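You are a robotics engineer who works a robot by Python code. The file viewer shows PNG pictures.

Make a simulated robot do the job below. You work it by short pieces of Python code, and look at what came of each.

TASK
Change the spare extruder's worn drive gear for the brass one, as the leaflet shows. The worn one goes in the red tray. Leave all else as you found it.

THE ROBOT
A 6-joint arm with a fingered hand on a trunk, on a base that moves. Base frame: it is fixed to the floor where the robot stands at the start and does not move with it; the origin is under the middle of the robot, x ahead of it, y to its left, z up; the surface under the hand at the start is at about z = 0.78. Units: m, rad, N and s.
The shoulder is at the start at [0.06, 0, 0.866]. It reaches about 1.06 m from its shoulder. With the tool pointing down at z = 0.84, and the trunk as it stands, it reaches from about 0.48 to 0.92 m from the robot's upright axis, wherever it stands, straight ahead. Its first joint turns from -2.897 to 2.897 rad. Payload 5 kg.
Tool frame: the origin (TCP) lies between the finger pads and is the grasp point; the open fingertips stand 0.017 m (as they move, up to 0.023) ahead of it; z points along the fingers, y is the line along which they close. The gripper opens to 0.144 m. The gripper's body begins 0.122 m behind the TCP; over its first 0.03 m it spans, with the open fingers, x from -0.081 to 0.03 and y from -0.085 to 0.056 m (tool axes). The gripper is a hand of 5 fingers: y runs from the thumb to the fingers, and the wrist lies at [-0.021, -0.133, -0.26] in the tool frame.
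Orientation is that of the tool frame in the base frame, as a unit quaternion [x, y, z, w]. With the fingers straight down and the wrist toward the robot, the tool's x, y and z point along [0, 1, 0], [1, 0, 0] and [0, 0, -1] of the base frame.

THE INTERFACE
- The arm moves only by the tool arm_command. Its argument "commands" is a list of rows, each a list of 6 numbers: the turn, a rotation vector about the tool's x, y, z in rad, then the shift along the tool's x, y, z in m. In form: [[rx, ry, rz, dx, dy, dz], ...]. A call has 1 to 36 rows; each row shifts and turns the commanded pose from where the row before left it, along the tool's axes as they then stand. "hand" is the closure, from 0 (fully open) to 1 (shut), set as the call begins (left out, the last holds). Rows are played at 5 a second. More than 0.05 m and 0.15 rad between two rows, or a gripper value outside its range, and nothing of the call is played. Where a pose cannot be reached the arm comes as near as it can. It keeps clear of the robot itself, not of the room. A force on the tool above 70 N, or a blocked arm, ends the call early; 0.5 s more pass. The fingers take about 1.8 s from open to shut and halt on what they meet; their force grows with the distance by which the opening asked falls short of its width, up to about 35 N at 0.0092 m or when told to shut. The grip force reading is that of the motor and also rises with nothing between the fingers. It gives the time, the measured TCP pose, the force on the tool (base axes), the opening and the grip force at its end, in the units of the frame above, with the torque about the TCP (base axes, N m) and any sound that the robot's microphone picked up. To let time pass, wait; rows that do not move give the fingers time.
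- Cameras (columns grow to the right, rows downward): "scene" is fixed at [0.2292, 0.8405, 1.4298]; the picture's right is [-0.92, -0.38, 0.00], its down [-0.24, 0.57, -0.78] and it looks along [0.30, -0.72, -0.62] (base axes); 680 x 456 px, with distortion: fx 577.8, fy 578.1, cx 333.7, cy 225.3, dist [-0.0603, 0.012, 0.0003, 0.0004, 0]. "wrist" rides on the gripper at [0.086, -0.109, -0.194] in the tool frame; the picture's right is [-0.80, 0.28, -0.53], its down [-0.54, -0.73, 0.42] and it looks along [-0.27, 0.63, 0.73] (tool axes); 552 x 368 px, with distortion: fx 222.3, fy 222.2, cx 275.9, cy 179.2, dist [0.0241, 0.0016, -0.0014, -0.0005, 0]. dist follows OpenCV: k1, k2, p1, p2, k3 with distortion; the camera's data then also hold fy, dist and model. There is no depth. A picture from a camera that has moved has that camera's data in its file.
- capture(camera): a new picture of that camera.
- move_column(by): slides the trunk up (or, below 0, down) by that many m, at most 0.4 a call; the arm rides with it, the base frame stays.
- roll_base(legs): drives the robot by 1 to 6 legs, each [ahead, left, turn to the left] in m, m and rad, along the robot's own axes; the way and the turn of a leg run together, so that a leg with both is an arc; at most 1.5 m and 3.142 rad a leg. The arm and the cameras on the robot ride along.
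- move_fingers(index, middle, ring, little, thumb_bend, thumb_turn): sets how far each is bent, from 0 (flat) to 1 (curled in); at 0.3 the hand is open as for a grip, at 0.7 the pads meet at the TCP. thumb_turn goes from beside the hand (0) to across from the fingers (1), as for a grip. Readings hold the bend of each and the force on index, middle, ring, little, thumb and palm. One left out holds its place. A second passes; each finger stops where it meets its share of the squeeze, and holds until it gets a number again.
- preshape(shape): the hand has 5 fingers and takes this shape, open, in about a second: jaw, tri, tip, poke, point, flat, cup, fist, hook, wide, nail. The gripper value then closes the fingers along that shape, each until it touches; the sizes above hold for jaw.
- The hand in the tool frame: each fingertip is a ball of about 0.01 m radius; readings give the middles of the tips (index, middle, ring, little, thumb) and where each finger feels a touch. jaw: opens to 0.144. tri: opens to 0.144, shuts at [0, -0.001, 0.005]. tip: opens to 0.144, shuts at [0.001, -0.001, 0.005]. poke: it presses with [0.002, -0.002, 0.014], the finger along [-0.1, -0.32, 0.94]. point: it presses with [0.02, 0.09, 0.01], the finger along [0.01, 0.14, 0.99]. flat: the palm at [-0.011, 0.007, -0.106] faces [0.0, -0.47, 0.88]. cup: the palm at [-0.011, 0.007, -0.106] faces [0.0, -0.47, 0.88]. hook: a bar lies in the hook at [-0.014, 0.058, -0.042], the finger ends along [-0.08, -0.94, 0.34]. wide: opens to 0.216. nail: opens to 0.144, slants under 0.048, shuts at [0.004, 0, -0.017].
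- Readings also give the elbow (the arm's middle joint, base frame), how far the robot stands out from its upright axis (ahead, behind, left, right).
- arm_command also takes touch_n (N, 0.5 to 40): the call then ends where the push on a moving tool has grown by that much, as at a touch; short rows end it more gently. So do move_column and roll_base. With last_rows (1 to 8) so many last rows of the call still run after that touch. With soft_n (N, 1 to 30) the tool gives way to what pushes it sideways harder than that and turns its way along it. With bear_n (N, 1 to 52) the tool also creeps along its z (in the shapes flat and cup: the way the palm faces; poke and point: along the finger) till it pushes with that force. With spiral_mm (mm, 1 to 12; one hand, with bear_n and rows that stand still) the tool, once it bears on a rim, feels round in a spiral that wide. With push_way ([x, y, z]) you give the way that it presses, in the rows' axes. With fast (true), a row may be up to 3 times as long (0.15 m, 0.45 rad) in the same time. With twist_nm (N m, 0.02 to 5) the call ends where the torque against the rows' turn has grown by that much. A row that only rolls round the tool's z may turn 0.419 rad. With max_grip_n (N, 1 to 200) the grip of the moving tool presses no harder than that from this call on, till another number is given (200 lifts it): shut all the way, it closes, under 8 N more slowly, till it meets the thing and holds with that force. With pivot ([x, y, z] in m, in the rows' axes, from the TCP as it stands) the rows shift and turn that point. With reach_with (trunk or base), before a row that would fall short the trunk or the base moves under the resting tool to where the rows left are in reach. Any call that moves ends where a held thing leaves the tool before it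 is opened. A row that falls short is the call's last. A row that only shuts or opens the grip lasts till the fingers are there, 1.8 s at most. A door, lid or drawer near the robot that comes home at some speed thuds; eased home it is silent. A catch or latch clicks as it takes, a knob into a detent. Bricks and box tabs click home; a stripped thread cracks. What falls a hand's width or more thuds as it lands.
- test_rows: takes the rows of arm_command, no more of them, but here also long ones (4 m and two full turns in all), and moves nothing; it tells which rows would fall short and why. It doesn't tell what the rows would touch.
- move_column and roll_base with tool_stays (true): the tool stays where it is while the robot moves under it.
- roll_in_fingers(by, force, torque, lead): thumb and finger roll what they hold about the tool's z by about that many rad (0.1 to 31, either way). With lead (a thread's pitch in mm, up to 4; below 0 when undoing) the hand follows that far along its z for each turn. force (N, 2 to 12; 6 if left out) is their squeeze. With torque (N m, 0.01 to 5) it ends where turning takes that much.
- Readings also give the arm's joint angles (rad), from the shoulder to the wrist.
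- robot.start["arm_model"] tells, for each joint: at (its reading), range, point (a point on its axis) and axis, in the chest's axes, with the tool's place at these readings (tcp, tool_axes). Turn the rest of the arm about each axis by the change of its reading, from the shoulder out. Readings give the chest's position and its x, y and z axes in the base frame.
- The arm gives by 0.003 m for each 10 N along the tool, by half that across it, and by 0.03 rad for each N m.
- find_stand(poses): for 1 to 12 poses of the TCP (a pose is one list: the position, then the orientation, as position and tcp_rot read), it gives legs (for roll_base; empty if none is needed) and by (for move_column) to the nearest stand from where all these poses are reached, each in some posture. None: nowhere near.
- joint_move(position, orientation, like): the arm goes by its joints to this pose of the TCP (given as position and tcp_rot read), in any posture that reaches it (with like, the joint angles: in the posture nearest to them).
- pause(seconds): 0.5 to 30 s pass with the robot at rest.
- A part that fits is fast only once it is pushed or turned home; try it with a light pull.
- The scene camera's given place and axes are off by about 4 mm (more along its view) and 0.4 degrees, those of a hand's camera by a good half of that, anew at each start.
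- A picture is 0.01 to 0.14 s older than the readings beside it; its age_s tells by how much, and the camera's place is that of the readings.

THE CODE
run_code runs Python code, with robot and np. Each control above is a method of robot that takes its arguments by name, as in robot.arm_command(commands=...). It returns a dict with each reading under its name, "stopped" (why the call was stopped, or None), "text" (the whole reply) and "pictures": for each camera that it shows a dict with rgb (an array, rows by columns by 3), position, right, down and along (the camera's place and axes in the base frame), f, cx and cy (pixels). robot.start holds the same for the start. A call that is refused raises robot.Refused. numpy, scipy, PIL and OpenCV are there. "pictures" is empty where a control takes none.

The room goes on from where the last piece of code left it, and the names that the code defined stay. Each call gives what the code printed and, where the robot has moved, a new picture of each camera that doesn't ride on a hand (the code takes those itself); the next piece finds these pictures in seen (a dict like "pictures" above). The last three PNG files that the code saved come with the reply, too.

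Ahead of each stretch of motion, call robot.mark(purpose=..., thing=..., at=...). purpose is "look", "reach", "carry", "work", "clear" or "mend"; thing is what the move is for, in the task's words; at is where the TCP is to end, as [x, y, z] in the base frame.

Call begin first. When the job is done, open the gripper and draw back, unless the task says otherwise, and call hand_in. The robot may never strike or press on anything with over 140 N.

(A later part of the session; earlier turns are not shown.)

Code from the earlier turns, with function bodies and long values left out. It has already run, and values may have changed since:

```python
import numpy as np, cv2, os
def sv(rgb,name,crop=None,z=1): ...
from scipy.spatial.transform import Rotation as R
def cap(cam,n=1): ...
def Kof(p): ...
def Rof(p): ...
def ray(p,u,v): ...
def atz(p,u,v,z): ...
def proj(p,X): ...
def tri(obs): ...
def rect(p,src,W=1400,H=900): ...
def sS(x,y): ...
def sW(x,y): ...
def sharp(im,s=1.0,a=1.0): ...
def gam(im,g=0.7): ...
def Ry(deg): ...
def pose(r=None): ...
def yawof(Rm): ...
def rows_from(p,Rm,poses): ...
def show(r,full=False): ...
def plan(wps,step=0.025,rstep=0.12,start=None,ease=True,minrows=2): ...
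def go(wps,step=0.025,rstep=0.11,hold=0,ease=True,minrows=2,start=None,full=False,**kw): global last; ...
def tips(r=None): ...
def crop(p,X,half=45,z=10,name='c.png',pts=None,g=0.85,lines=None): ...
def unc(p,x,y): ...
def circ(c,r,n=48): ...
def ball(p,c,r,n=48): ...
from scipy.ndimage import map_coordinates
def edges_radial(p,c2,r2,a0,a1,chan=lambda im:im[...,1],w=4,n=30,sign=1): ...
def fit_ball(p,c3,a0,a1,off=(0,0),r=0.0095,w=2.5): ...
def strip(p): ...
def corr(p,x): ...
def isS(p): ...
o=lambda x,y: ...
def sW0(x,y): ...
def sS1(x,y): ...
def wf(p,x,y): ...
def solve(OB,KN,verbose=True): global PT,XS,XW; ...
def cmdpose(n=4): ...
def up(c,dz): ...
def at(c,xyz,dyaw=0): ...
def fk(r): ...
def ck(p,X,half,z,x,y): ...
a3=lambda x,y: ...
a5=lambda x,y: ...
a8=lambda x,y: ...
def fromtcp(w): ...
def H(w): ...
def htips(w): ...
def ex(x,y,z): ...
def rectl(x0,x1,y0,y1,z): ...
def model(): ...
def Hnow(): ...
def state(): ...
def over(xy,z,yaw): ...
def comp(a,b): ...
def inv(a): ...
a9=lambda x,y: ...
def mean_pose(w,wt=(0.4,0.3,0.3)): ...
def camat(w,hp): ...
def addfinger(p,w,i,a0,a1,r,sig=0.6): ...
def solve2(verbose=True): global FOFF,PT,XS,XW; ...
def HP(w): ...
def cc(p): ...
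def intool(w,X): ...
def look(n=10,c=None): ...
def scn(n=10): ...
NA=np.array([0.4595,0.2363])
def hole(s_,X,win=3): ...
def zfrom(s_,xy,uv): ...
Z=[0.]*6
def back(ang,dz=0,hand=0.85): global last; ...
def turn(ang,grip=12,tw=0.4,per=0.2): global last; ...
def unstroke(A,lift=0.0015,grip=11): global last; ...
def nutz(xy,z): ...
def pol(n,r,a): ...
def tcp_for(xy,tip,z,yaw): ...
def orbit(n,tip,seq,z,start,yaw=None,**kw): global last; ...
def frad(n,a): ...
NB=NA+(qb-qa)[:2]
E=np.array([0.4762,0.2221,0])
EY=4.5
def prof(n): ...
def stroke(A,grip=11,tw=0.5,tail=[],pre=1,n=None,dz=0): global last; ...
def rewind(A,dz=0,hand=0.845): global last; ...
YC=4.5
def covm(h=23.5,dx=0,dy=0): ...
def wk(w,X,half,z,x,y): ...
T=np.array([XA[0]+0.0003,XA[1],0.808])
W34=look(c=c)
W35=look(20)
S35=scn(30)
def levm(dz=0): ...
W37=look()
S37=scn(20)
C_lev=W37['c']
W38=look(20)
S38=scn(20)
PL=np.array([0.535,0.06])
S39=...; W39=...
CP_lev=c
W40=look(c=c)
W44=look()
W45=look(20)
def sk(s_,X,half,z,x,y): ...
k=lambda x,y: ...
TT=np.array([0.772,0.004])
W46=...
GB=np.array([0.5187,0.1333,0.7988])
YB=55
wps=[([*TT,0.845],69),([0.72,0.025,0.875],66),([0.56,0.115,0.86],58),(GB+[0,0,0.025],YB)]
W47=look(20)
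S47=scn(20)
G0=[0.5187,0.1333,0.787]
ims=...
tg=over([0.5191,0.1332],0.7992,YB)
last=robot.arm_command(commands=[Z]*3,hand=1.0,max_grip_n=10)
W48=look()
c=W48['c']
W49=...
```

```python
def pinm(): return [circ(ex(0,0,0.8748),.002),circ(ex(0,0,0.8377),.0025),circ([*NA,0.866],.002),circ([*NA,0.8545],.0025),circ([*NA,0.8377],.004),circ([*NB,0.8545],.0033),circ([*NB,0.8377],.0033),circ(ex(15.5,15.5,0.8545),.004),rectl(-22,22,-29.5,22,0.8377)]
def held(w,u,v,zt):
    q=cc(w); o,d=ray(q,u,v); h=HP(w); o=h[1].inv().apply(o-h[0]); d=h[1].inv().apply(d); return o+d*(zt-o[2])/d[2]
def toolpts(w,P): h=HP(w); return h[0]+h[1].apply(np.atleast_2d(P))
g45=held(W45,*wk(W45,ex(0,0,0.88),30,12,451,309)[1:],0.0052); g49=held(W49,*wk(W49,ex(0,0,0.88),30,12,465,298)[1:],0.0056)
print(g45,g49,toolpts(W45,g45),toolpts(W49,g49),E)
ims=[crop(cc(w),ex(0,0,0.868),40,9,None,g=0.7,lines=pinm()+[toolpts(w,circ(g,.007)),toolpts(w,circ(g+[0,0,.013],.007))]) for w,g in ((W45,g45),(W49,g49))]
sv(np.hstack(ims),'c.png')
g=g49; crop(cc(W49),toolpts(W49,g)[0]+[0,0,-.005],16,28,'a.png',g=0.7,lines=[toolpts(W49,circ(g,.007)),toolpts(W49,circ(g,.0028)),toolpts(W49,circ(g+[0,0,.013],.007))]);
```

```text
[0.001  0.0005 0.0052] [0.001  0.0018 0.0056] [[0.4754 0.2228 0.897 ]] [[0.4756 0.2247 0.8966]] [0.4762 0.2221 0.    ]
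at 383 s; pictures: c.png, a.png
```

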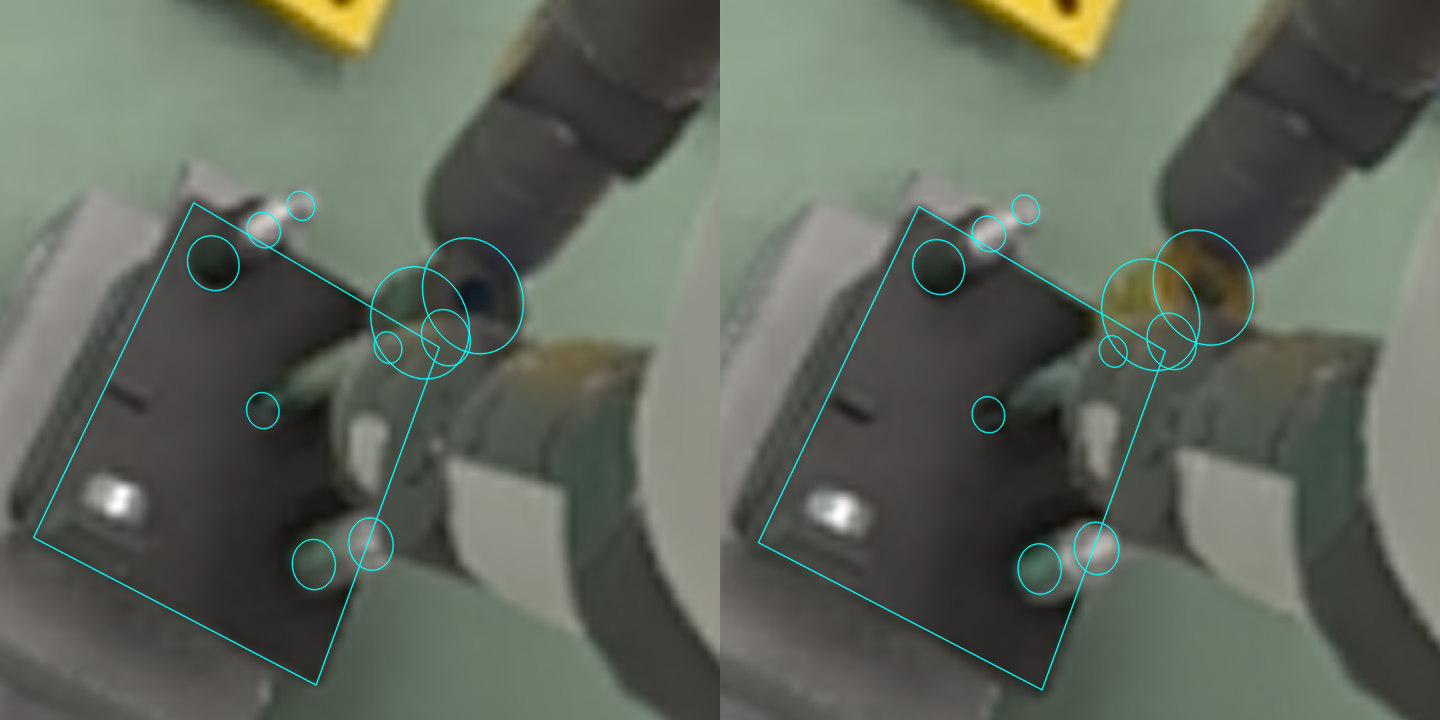

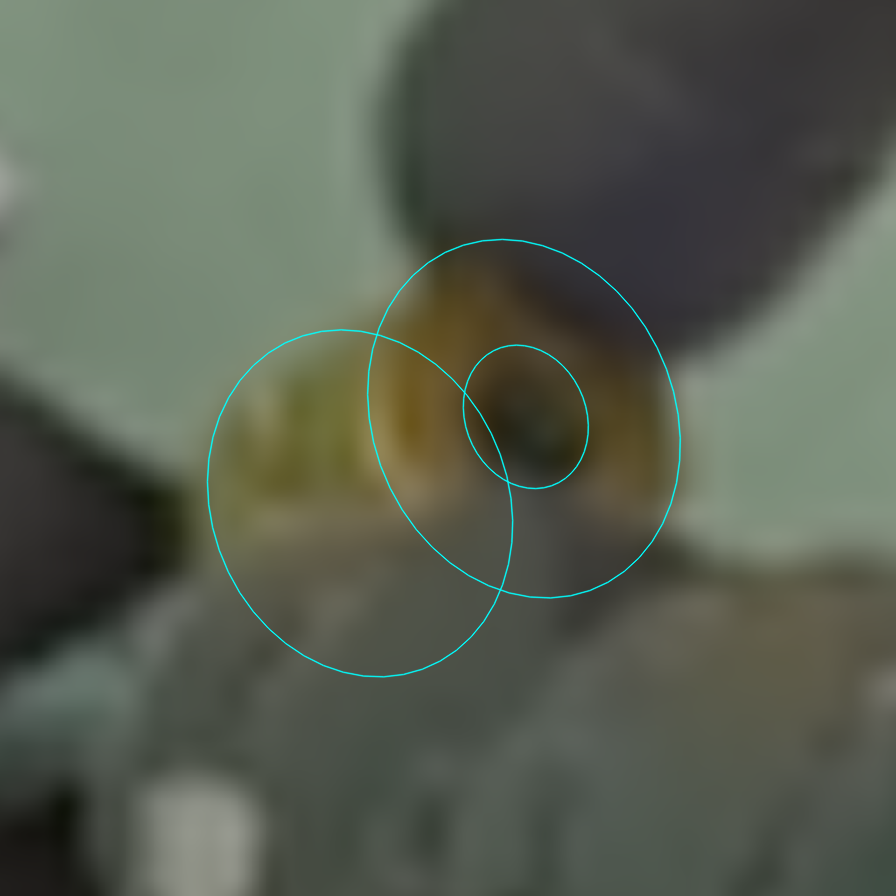

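```python
c=W49['c']; p=c[0]+[0.0001,-0.0018,0]
go([([p[0],p[1],0.898],94.5),([p[0],p[1],0.886],94.5)],start=c,step=0.0012,ease=False,touch_n=2.0); print(last.get('touch'),last.get('heard'))
W50=look(20)
crop(cc(W50),ex(0,0,0.872),30,16,'c.png',g=0.7,lines=pinm()[:1]);
```

```text
t 386.6 p [0.4769 0.2215 0.8869] yaw 94.4 tilt [ 0.002  0.    -0.   ] F [1.0, 1.4, 0.2] T [0.04, 0.02, -0.01] w 0.0094 ff 9.9 [9.0, 0.0, 0.0, 0.0, 8.1, 0.0] stop: None
[[0.0016, 0.0074, 0.0054], None, None, None, [-0.0003, -0.0061, 0.0038]] None
cmd [0.4767 0.2208 0.886 ] yaw 94.51 tilt [ 0.0001 -0.0001 -0.    ] rms 0.25 16
hand [0.4768 0.221  0.8864] yaw 94.4
at 387 s; pictures: scene, c.png
```

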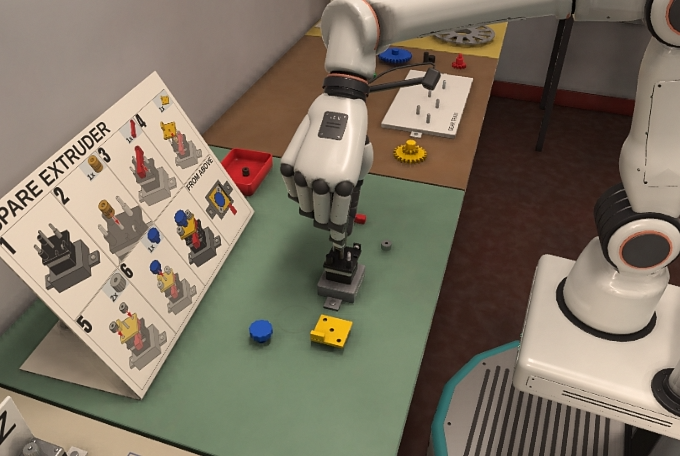

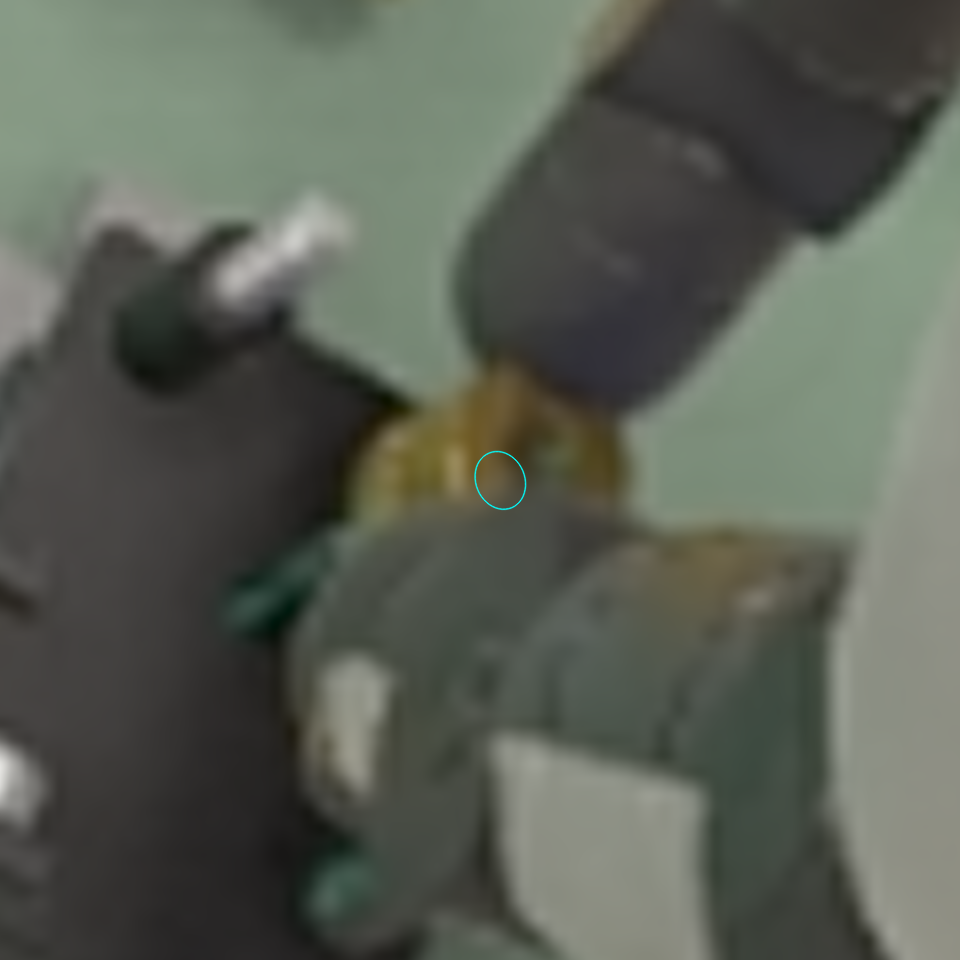

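```python
c=W50['c']; p=c[0]+[0.0001,0.0004,0]
robot.mark(purpose='work',thing='brass drive gear',at=[p[0],p[1],0.856])
go([([p[0],p[1],0.882],94.5),([p[0],p[1],0.861],94.5)],start=c,step=0.003,ease=False,touch_n=4); print(last.get('touch'),last.get('heard'))
if not last['stopped']:
    c=(np.array([p[0],p[1],0.861]),Ry(94.5))
    go([up(c,-0.009)],start=c,step=0.001,ease=False,touch_n=4); print(last.get('touch'),last.get('heard'))
W51=look(20)
sv(np.hstack([crop(cc(w),ex(0,0,0.853),30,12,None,g=0.7) for w in (W44,W51)]),'c.png')
```

```text
t 388.8 p [0.4768 0.2218 0.8613] yaw 94.4 tilt [ 0.002  0.    -0.   ] F [-0.4, -0.4, -0.5] T [0.0, -0.02, -0.01] w 0.0093 ff 9.6 [8.8, 0.0, 0.0, 0.0, 8.7, 0.0] stop: None
[[0.0022, 0.006, 0.0054], None, None, None, [-0.0012, -0.0067, 0.0046]] None
t 391.1 p [0.4775 0.2204 0.8559] yaw 94.4 tilt [ 0.004  0.    -0.   ] F [0.5, 2.6, 0.8] T [-0.01, 0.0, -0.01] w 0.0092 ff 10.1 [10.2, 0.0, 0.0, 0.0, 8.1, 0.0] stop: stopped in row 9: the force on the tool changed by as much as was asked; the commanded pose now lies on the row's line, as far along as the tool got
[[0.002, 0.0068, 0.006], None, None, None, [-0.0002, -0.0075, 0.0039]] None
cmd [0.4768 0.2211 0.856 ] yaw 94.50 tilt [ 0.0001 -0.0002 -0.    ] rms 0.25 16
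hand [0.4773 0.2213 0.8559] yaw 94.4
at 391 s; pictures: scene, c.png
```

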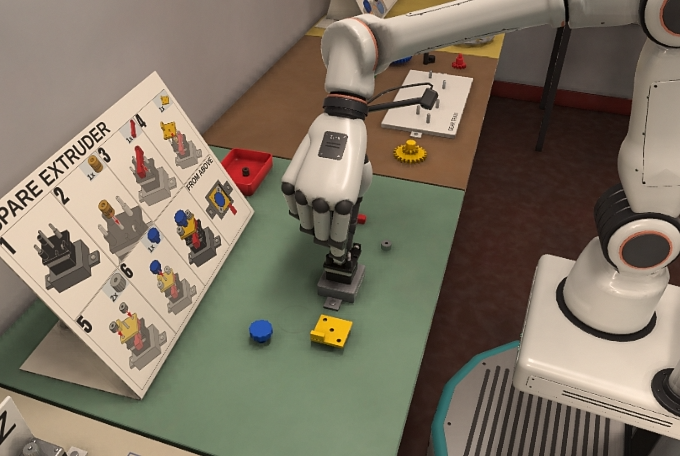

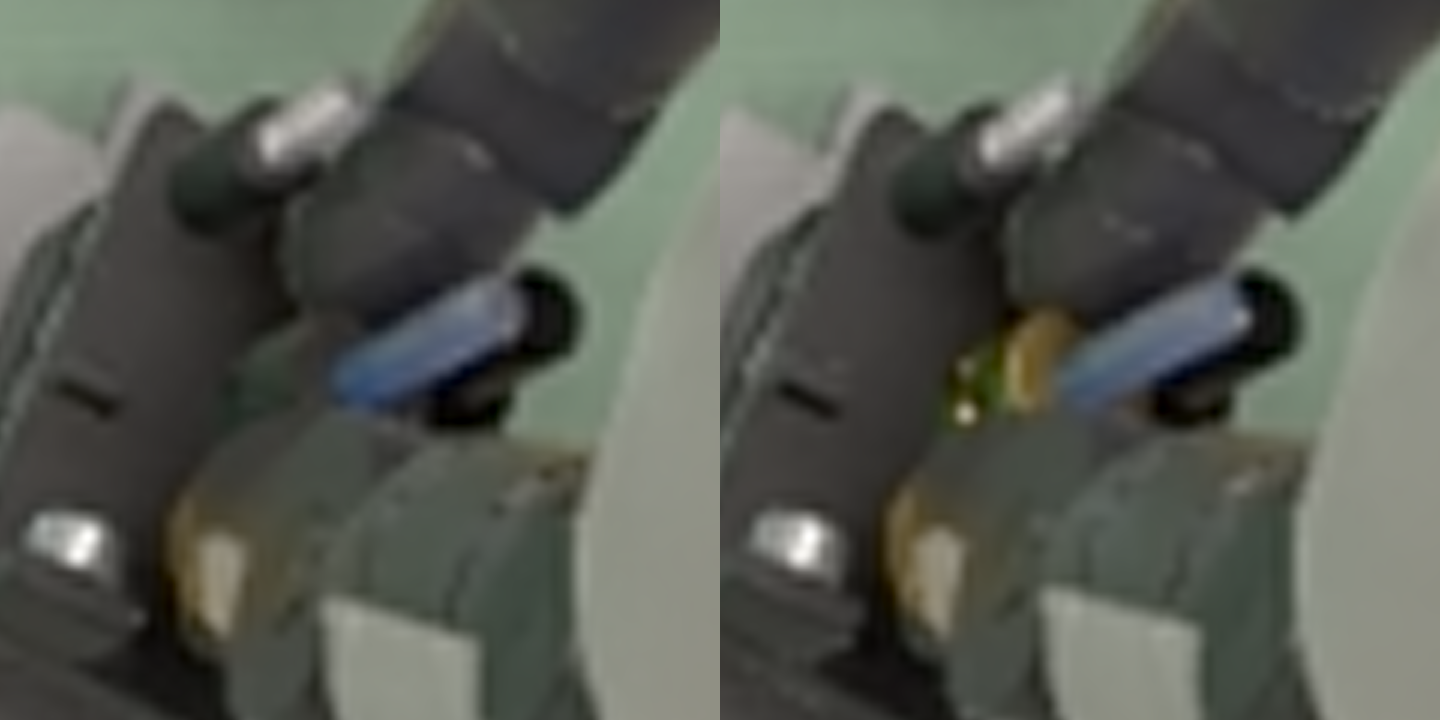

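```python
c=W51['c']
robot.mark(purpose='clear',thing='brass drive gear',at=(c[0]+[0,0,0.04]).tolist())
last=robot.arm_command(commands=[Z]+plan([up(c,0.041)],start=c,step=0.008),hand=0.86); show(last)
c=up(c,0.041)
GLp=CP_lev[0]+[0,0.0003,0.0012]; GLp[2]=0.7982
robot.mark(purpose='reach',thing='red lever',at=GLp.tolist())
go([([0.485,0.185,0.905],70),([0.528,0.075,0.86],12),(GLp+[0,0,0.028],YC)],start=c,step=0.022,hand=0.42)
W52=look(20); S52=scn(30)
sv(np.hstack([crop(cc(x),ex(0,0,0.85),20,17,None,g=0.6,lines=[circ(ex(0,0,0.851),.007)]) for x in (S39,S52)]),'s.png')
hl=atz(*wk(W40,[*PL,0.795],55,10,620,345),0.7922); print(hl)
crop(cc(W52),[*PL,0.795],55,10,'c.png',pts=[hl]); crop(cc(W52),ex(0,0,0.85),50,10,'a.png',g=0.7,lines=[circ(ex(0,0,0.851),.007),circ(ex(0,0,0.8377),.007)]);
```

```text
t 393.9 p [0.4763 0.2209 0.8967] yaw 94.4 tilt [ 0.002  0.    -0.   ] F [0.5, 0.5, 0.2] T [-0.01, 0.01, 0.03] w 0.0208 ff 0.1 [0.1, 0.0, 0.1, 0.1, 0.0, 0.1] stop: None
t 398.1 p [0.5349 0.0592 0.8252] yaw 4.7 tilt [ 0.004 -0.004  0.   ] F [0.1, 0.1, -0.4] T [-0.01, 0.03, -0.04] w 0.0792 ff 0.1 [0.0, 0.1, 0.0, 0.1, 0.0, 0.0] stop: None
cmd [0.535  0.0602 0.826 ] yaw 4.49 tilt [-0.0001 -0.0001 -0.    ] rms 0.27 16
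hand [0.5353 0.06   0.8255] yaw 4.6
[0.5637 0.0616 0.7922]
at 398 s; pictures: scene, s.png, c.png, a.png
```

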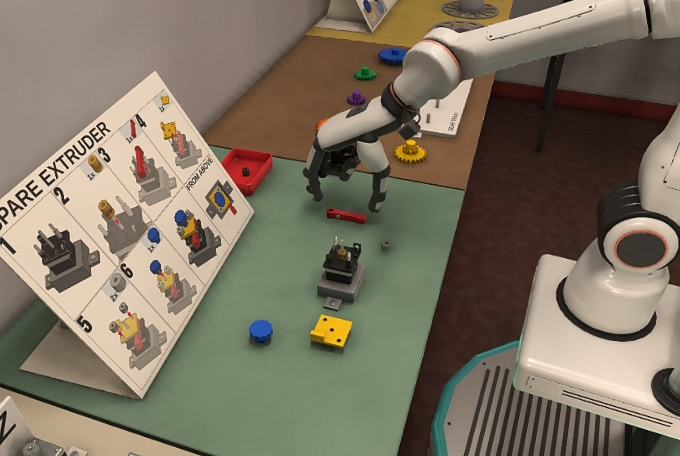

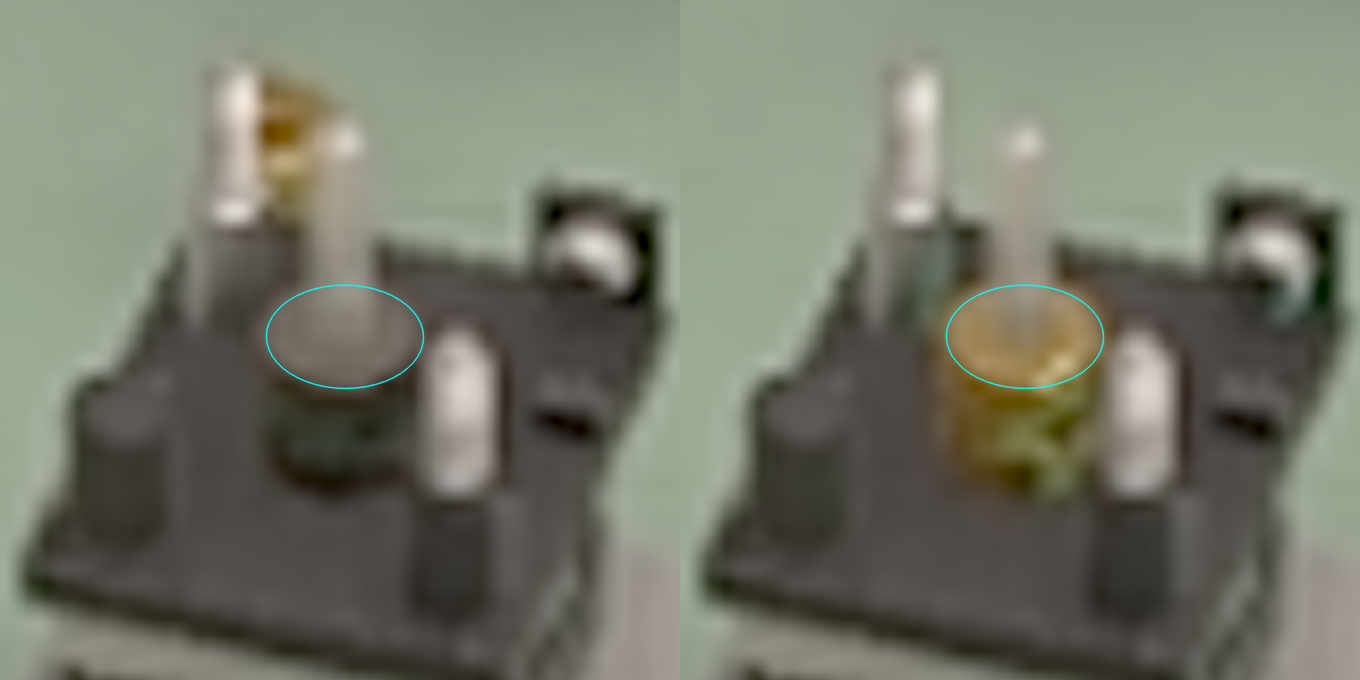

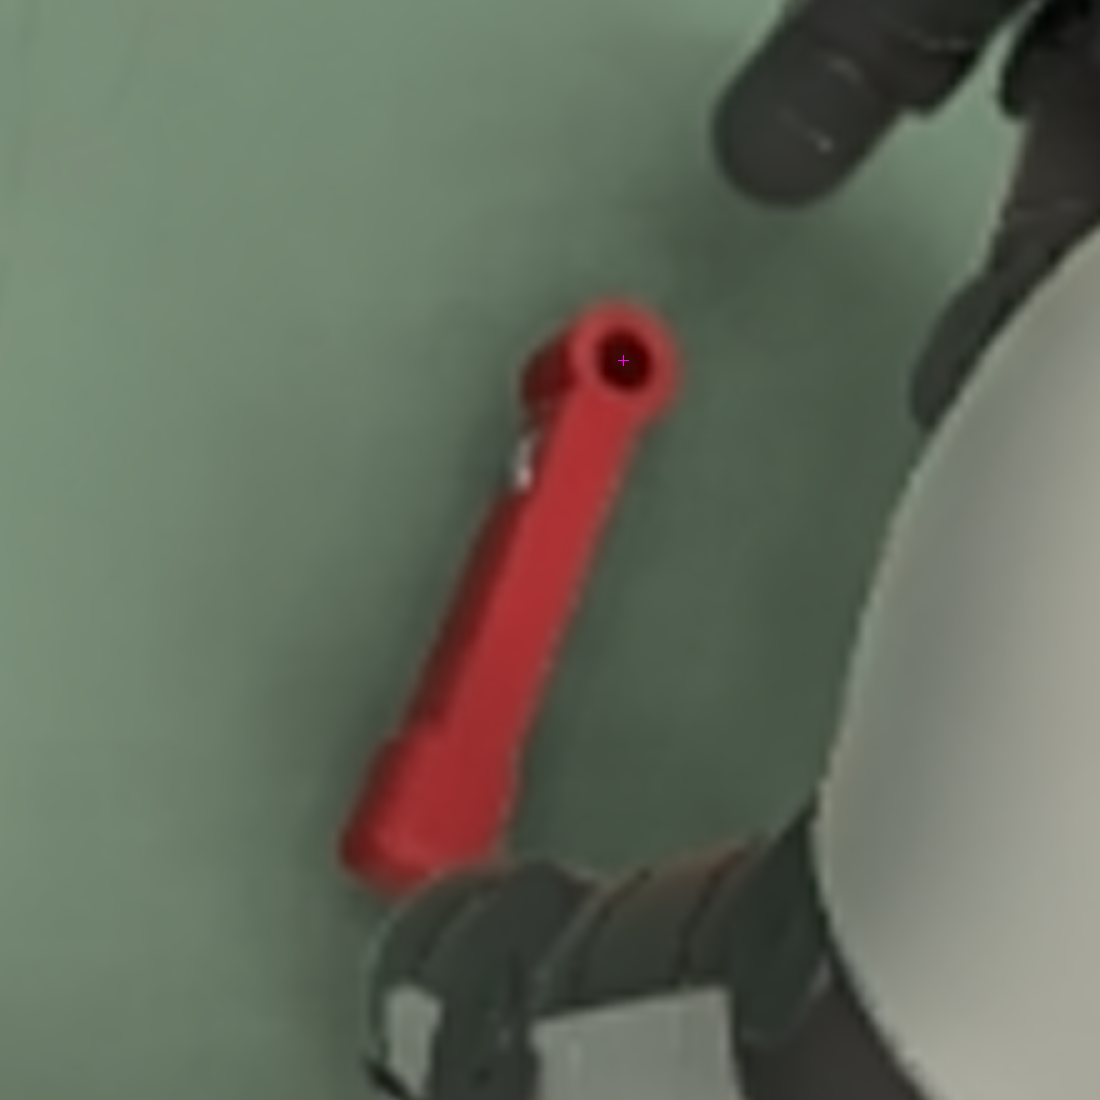

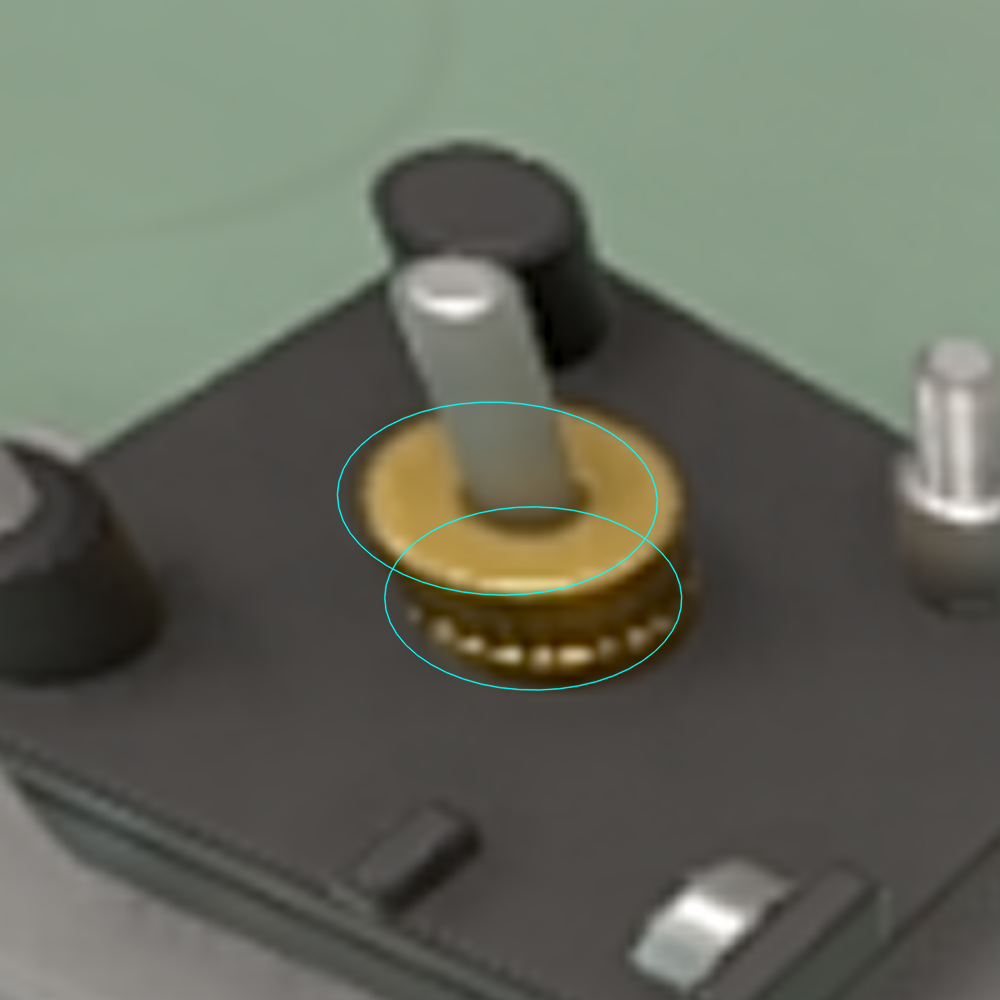

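```python
c=W52['c']; GLp[2]=0.7975
go([(GLp,YC)],start=c,step=0.006,touch_n=3); print(last.get('touch'))
last=robot.arm_command(commands=[Z]*3,hand=1.0,max_grip_n=10); show(last); print(last['fingertips'],last.get('touch'),last.get('mean force'))
W53=look(); c=W53['c']
if last['finger forces'][0]>5 and last['finger forces'][4]>5 and 0.06<last['width']<0.075:
    robot.mark(purpose='carry',thing='red lever',at=C_lev[0].tolist())
    go([(c[0]+[0,0,0.04],YC),([0.49,0.15,0.895],YC),(C_lev[0]+[0,0,0.043],YC),(C_lev[0]+[0,0,0.036],YC)],start=c,step=0.018)
    W54=look(20); S54=scn(20); print(last.get('touch'))
    sv(np.hstack([crop(cc(w),ex(-13,-12,0.875),45,8,None,g=0.7) for w in (W38,W54)]),'c.png')
    sv(np.vstack([crop(cc(w),ex(-12,-10,0.873),36,14,None,g=0.6)[150:750] for w in (S38,S54)]),'s.png')
```

```text
t 399.8 p [0.5353 0.0609 0.798 ] yaw 4.8 tilt [ 0.002 -0.004  0.   ] F [-0.9, 0.4, 0.8] T [-0.01, 0.0, 0.01] w 0.0792 ff 0.0 [0.0, 0.0, 0.0, 0.2, 0.0, 0.0] stop: None
None
t 401.5 p [0.5354 0.0608 0.7983] yaw 4.8 tilt [ 0.002 -0.007  0.   ] F [1.1, 0.4, 0.4] T [0.03, -0.05, -0.01] w 0.0668 ff 9.9 [10.0, 0.0, 0.0, 0.0, 9.7, 0.0] stop: None
[[-0.0003, 0.0448, 0.0058], [-0.0118, -0.006, -0.0795], [-0.0351, -0.008, -0.0891], [-0.0513, -0.0086, -0.0978], [-0.0001, -0.0442, 0.0033]] [[-0.0001, 0.038, 0.0062], None, None, None, [0.0, -0.0353, 0.0039]] [-0.02, 0.01, -0.11]
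cmd [0.535  0.0602 0.7976] yaw 4.49 tilt [-0.0004  0.0001  0.    ] rms 0.27 16
hand [0.5355 0.0609 0.798 ] yaw 4.7
t 405.1 p [0.4623 0.2055 0.8917] yaw 4.5 tilt [-0.001  0.001  0.   ] F [-0.5, 0.5, -0.6] T [0.0, 0.01, -0.02] w 0.0669 ff 9.9 [9.7, 0.1, 0.1, 0.0, 9.8, 0.0] stop: None
cmd [0.4642 0.2054 0.8913] yaw 4.49 tilt [ 0.0002  0.0003 -0.    ] rms 0.27 16
hand [0.4636 0.2055 0.8915] yaw 4.5
[[0.0001, 0.0374, 0.0062], None, None, None, [0.0002, -0.0346, 0.0038]]
at 405 s; pictures: scene, c.png, s.png
```

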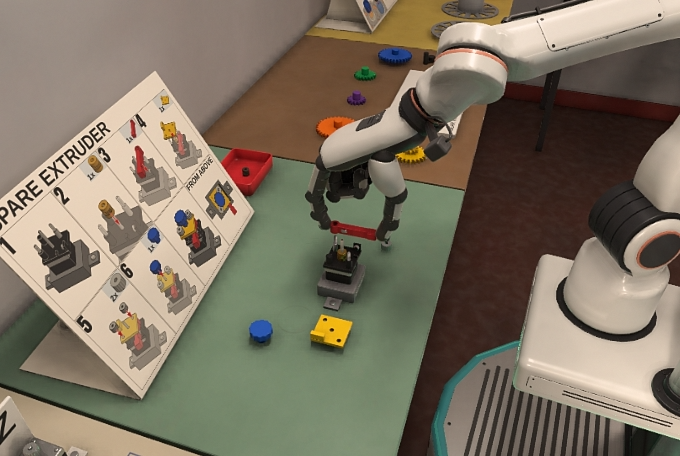

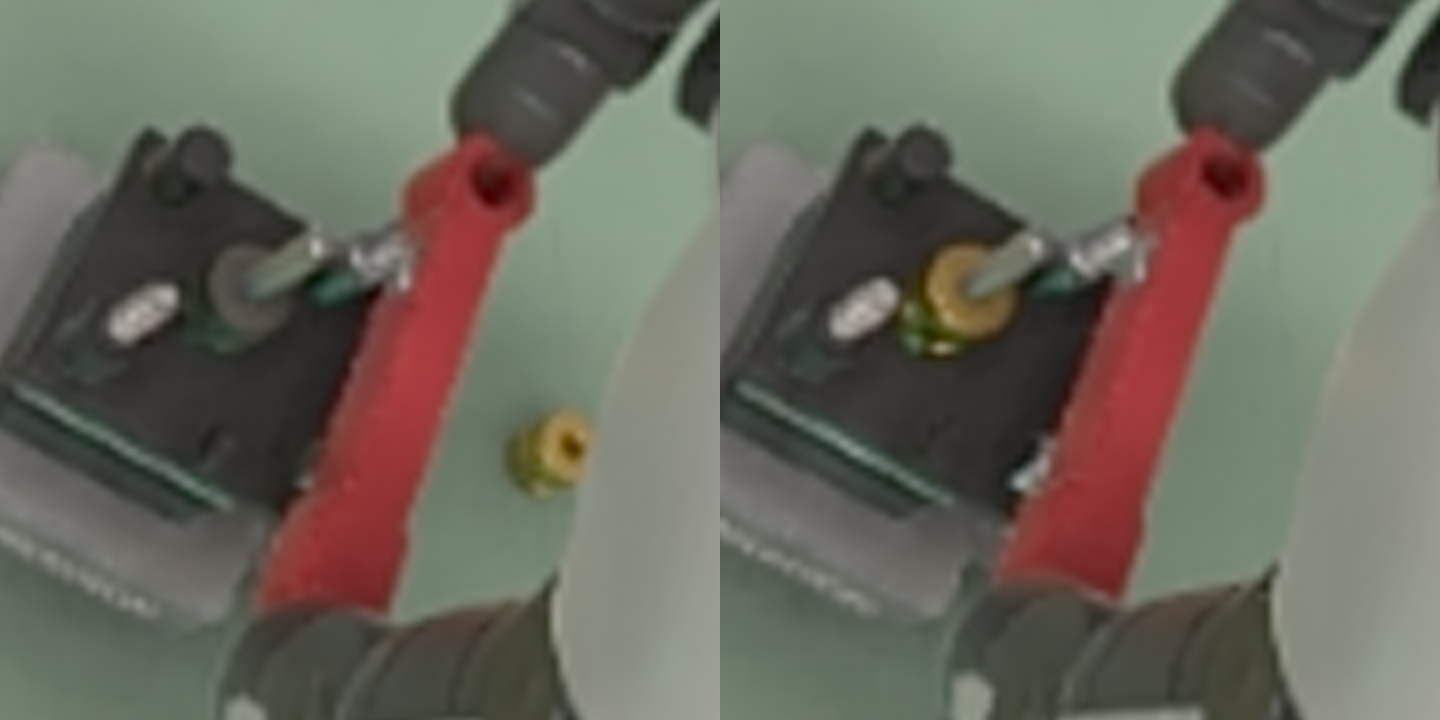

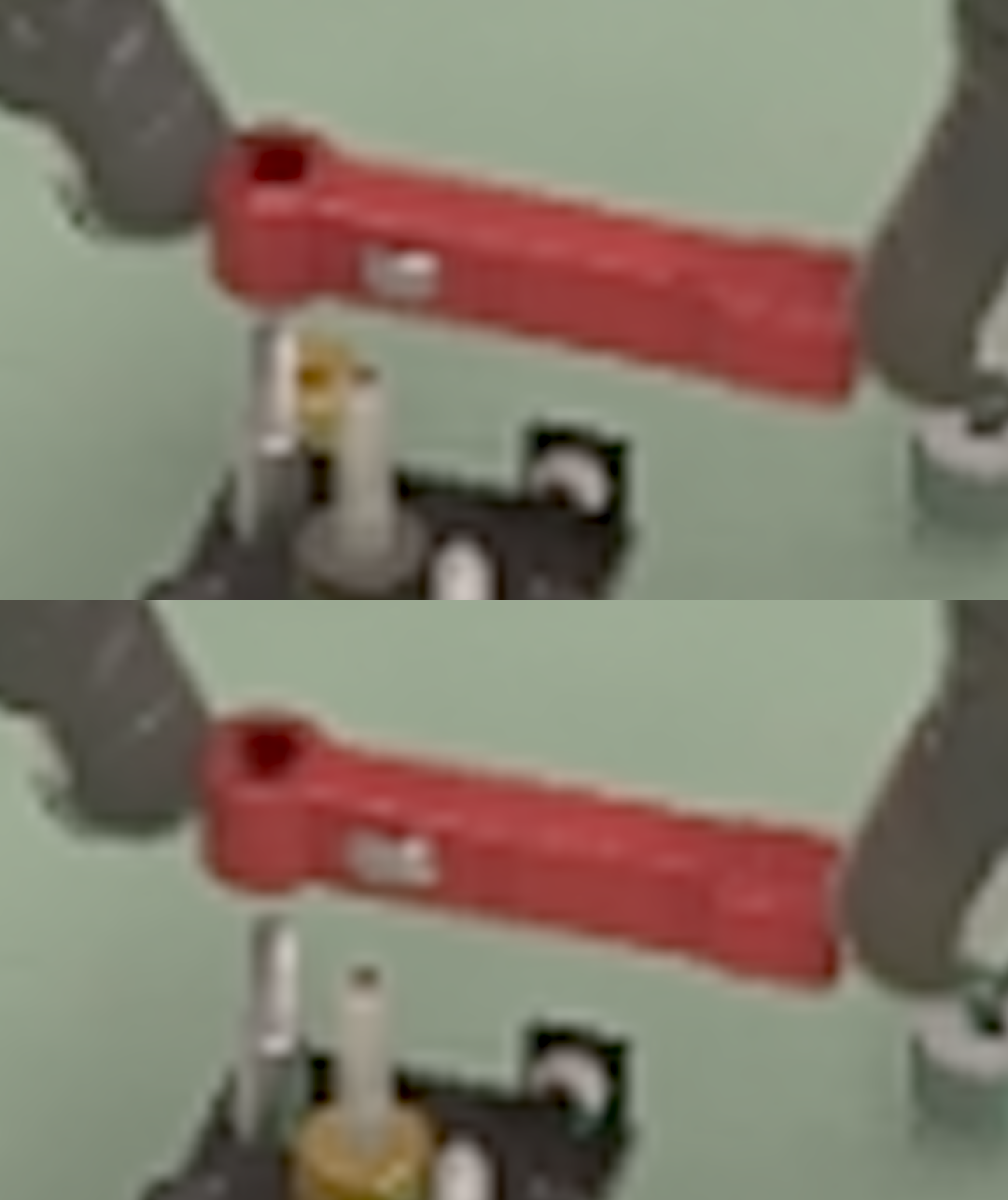

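```python
fw=lambda w,x,y:wk(w,ex(-13,-12,0.875),45,8,x,y); fs=lambda s_,x,y:wk(s_,ex(-12,-10,0.873),36,14,x,y+150)
h38,e1=tri([fw(W38,495,186),fs(S38,278,162)]); h54,e2=tri([fw(W54,506,181),fs(S54,268,150)])
print(h38,e1,h54,e2,h54-h38,NB)
def redline(w,z):
    # top-face far edge of the shank, back-projected
    q=cc(w); im=w['rgb']; red=im[...,0]-im[...,1]; P=[]
    for x in np.linspace(-28,4,12):
        a=proj(q,ex(x,-17,z))[0]; b=proj(q,ex(x,-25,z))[0]; t=np.linspace(0,1,100)[:,None]; L=a+t*(b-a)
        v=map_coordinates(red,[L[:,1],L[:,0]],order=1); i=np.argmax(v<(v[:10].mean()+v[-10:].mean())/2); P.append(atz(q,*L[i],z))
    P=R.from_euler('z',-EY,degrees=True).apply(np.array(P)-E)*1000; k=np.polyfit(P[:,0],P[:,1],1); return np.degrees(np.arctan(k[0])),np.polyval(k,15.5),np.polyval(k,-18)
print(redline(W38,h38[2]),redline(W54,h54[2]),redline(W37,0.8505),redline(W35,0.8505))
```

```text
[0.4927 0.2074 0.8882] [np.float64(8.248634411606527e-05), np.float64(8.248634411611475e-05)] [0.4944 0.2056 0.8876] [np.float64(0.0004597227458151059), np.float64(0.00045972274581510767)] [ 0.0017 -0.0018 -0.0006] [0.4929 0.2079]
(np.float64(0.30858119370165316), np.float64(-19.85218671362858), np.float64(-20.032611345755132)) (np.float64(0.3652856901144407), np.float64(-21.38657309719701), np.float64(-21.600153164042624)) (np.float64(-0.5419253664721609), np.float64(-21.060796626582984), np.float64(-20.743931382342545)) (np.float64(-0.28002943155698157), np.float64(-20.84946233957538), np.float64(-20.68573194386009))
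at 405 s; pictures: none, as the robot has not moved
```

```python
c=W54['c']; p=c[0]+[-0.0016,0.0015,0]
go([([p[0],p[1],0.887],5.1),([p[0],p[1],0.8535],5.1)],start=c,step=0.0016,ease=False,touch_n=2.5); print(last.get('touch'),last.get('heard'))
W55=look(20); S55=scn(20)
sv(np.hstack([crop(cc(w),ex(-13,-12,0.85),45,8,None,g=0.7) for w in (W37,W55)]),'c.png')
sv(np.vstack([crop(cc(w),ex(-12,-10,0.853),36,14,None,g=0.6)[250:750] for w in (S37,S55)]),'s.png')
```

```text
t 410.6 p [0.4632 0.2072 0.855 ] yaw 4.9 tilt [ 0.001 -0.001  0.   ] F [0.2, -1.7, 1.6] T [0.03, -0.11, -0.03] w 0.0669 ff 9.8 [9.5, 0.0, 0.0, 0.1, 9.8, 0.0] stop: stopped in row 24: the force on the tool changed by as much as was asked; the commanded pose now lies on the row's line, as far along as the tool got
[[0.0005, 0.0382, 0.0058], None, None, None, [-0.0001, -0.0347, 0.0042]] None
cmd [0.4626 0.2069 0.8548] yaw 5.11 tilt [ 0.0003 -0.0007  0.    ] rms 0.25 16
hand [0.4627 0.2071 0.855 ] yaw 5.0
at 411 s; pictures: scene, c.png, s.png
```

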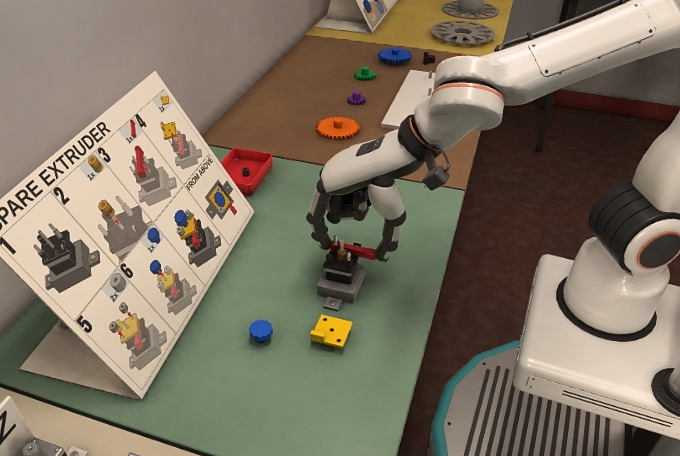

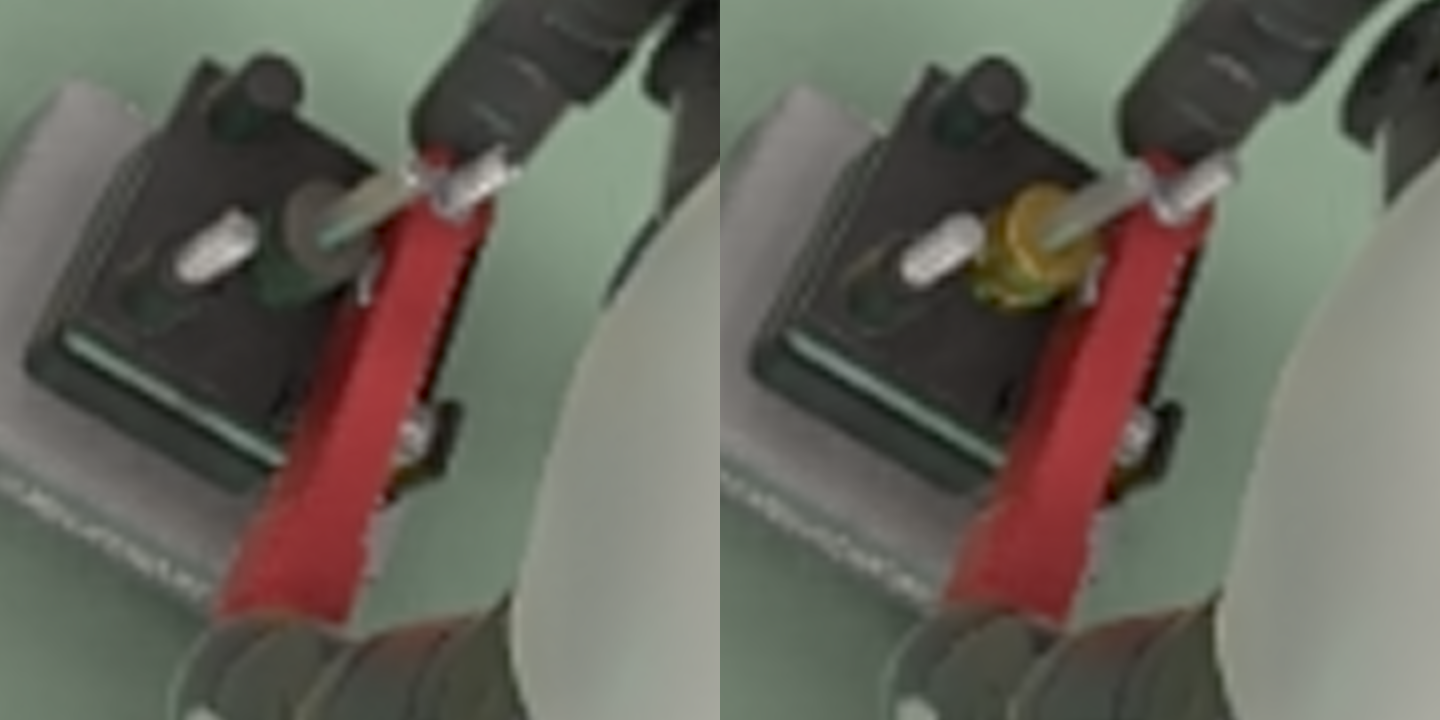

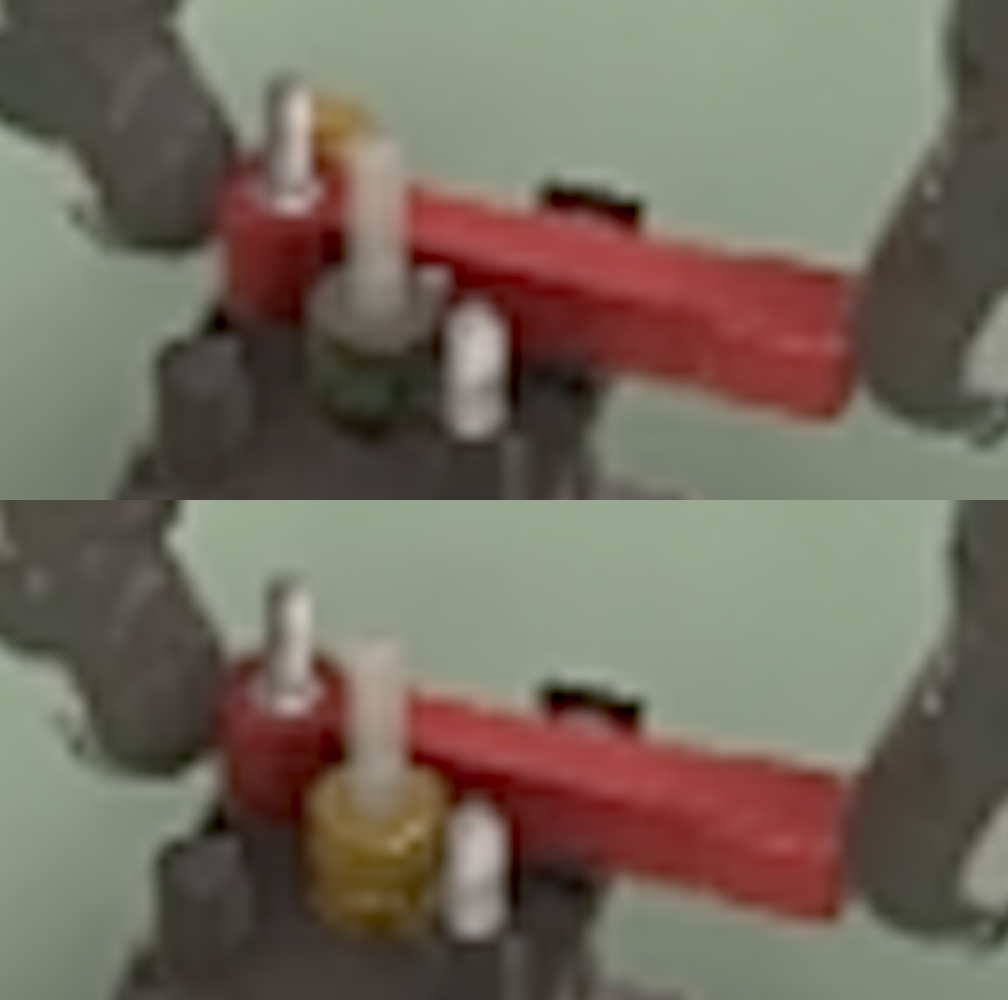

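```python
c=W55['c']
robot.mark(purpose='clear',thing='red lever',at=(c[0]+[0,0,0.04]).tolist())
last=robot.arm_command(commands=[Z]+plan([up(c,0.042)],start=c,step=0.012),hand=0.42); show(last)
c=up(c,0.042); S56=cap('scene',30)
hs=[atz(*wk(W34,[T[0],T[1],0.795],45,10,x,y),0.7955) for x,y in ((311,517),(483,458),(632,405))]; print(hs,np.linalg.norm(hs[0]-hs[2]),np.degrees(np.arctan2(*(hs[2]-hs[0])[1::-1]))+45)
GCp=np.array([hs[1][0]-0.0002,hs[1][1]+0.002,0.7998])
robot.mark(purpose='reach',thing='yellow cover',at=GCp.tolist())
go([([0.457,0.26,0.90],YC),([0.45,0.322,0.865],YC),(GCp+[0,0,0.026],YC)],start=c,step=0.02,hand=0.6)
W57=look(20); S57=scn(20)
sv(np.vstack([crop(cc(w),ex(-12,-10,0.853),36,14,None,g=0.6)[250:750] for w in (S35,S56)]),'s.png')
crop(cc(W57),[T[0],T[1],0.795],45,10,'c.png',pts=hs); crop(cc(S57),[T[0],T[1],0.795],30,14,'a.png',pts=hs);
```

```text
t 413.0 p [0.4624 0.2066 0.898 ] yaw 5.1 tilt [ 0.001  0.001 -0.   ] F [0.3, 0.1, -0.1] T [-0.06, 0.0, 0.02] w 0.0842 ff 0.1 [0.0, 0.0, 0.0, 0.0, 0.2, 0.0] stop: None
[array([0.4326, 0.3414, 0.7955]), array([0.4495, 0.3268, 0.7955]), array([0.4662, 0.3127, 0.7955])] 0.04423678525825475 4.413032644400516
t 415.7 p [0.4484 0.3295 0.8257] yaw 4.6 tilt [-0.003  0.003  0.   ] F [-0.8, -0.2, 0.0] T [0.02, -0.06, 0.02] w 0.0572 ff 0.1 [0.0, 0.0, 0.1, 0.0, 0.0, 0.0] stop: None
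cmd [0.4492 0.3289 0.8259] yaw 4.49 tilt [ 0.0002 -0.0001  0.    ] rms 0.26 16
hand [0.4491 0.3292 0.8259] yaw 4.5
at 416 s; pictures: scene, s.png, c.png, a.png
```

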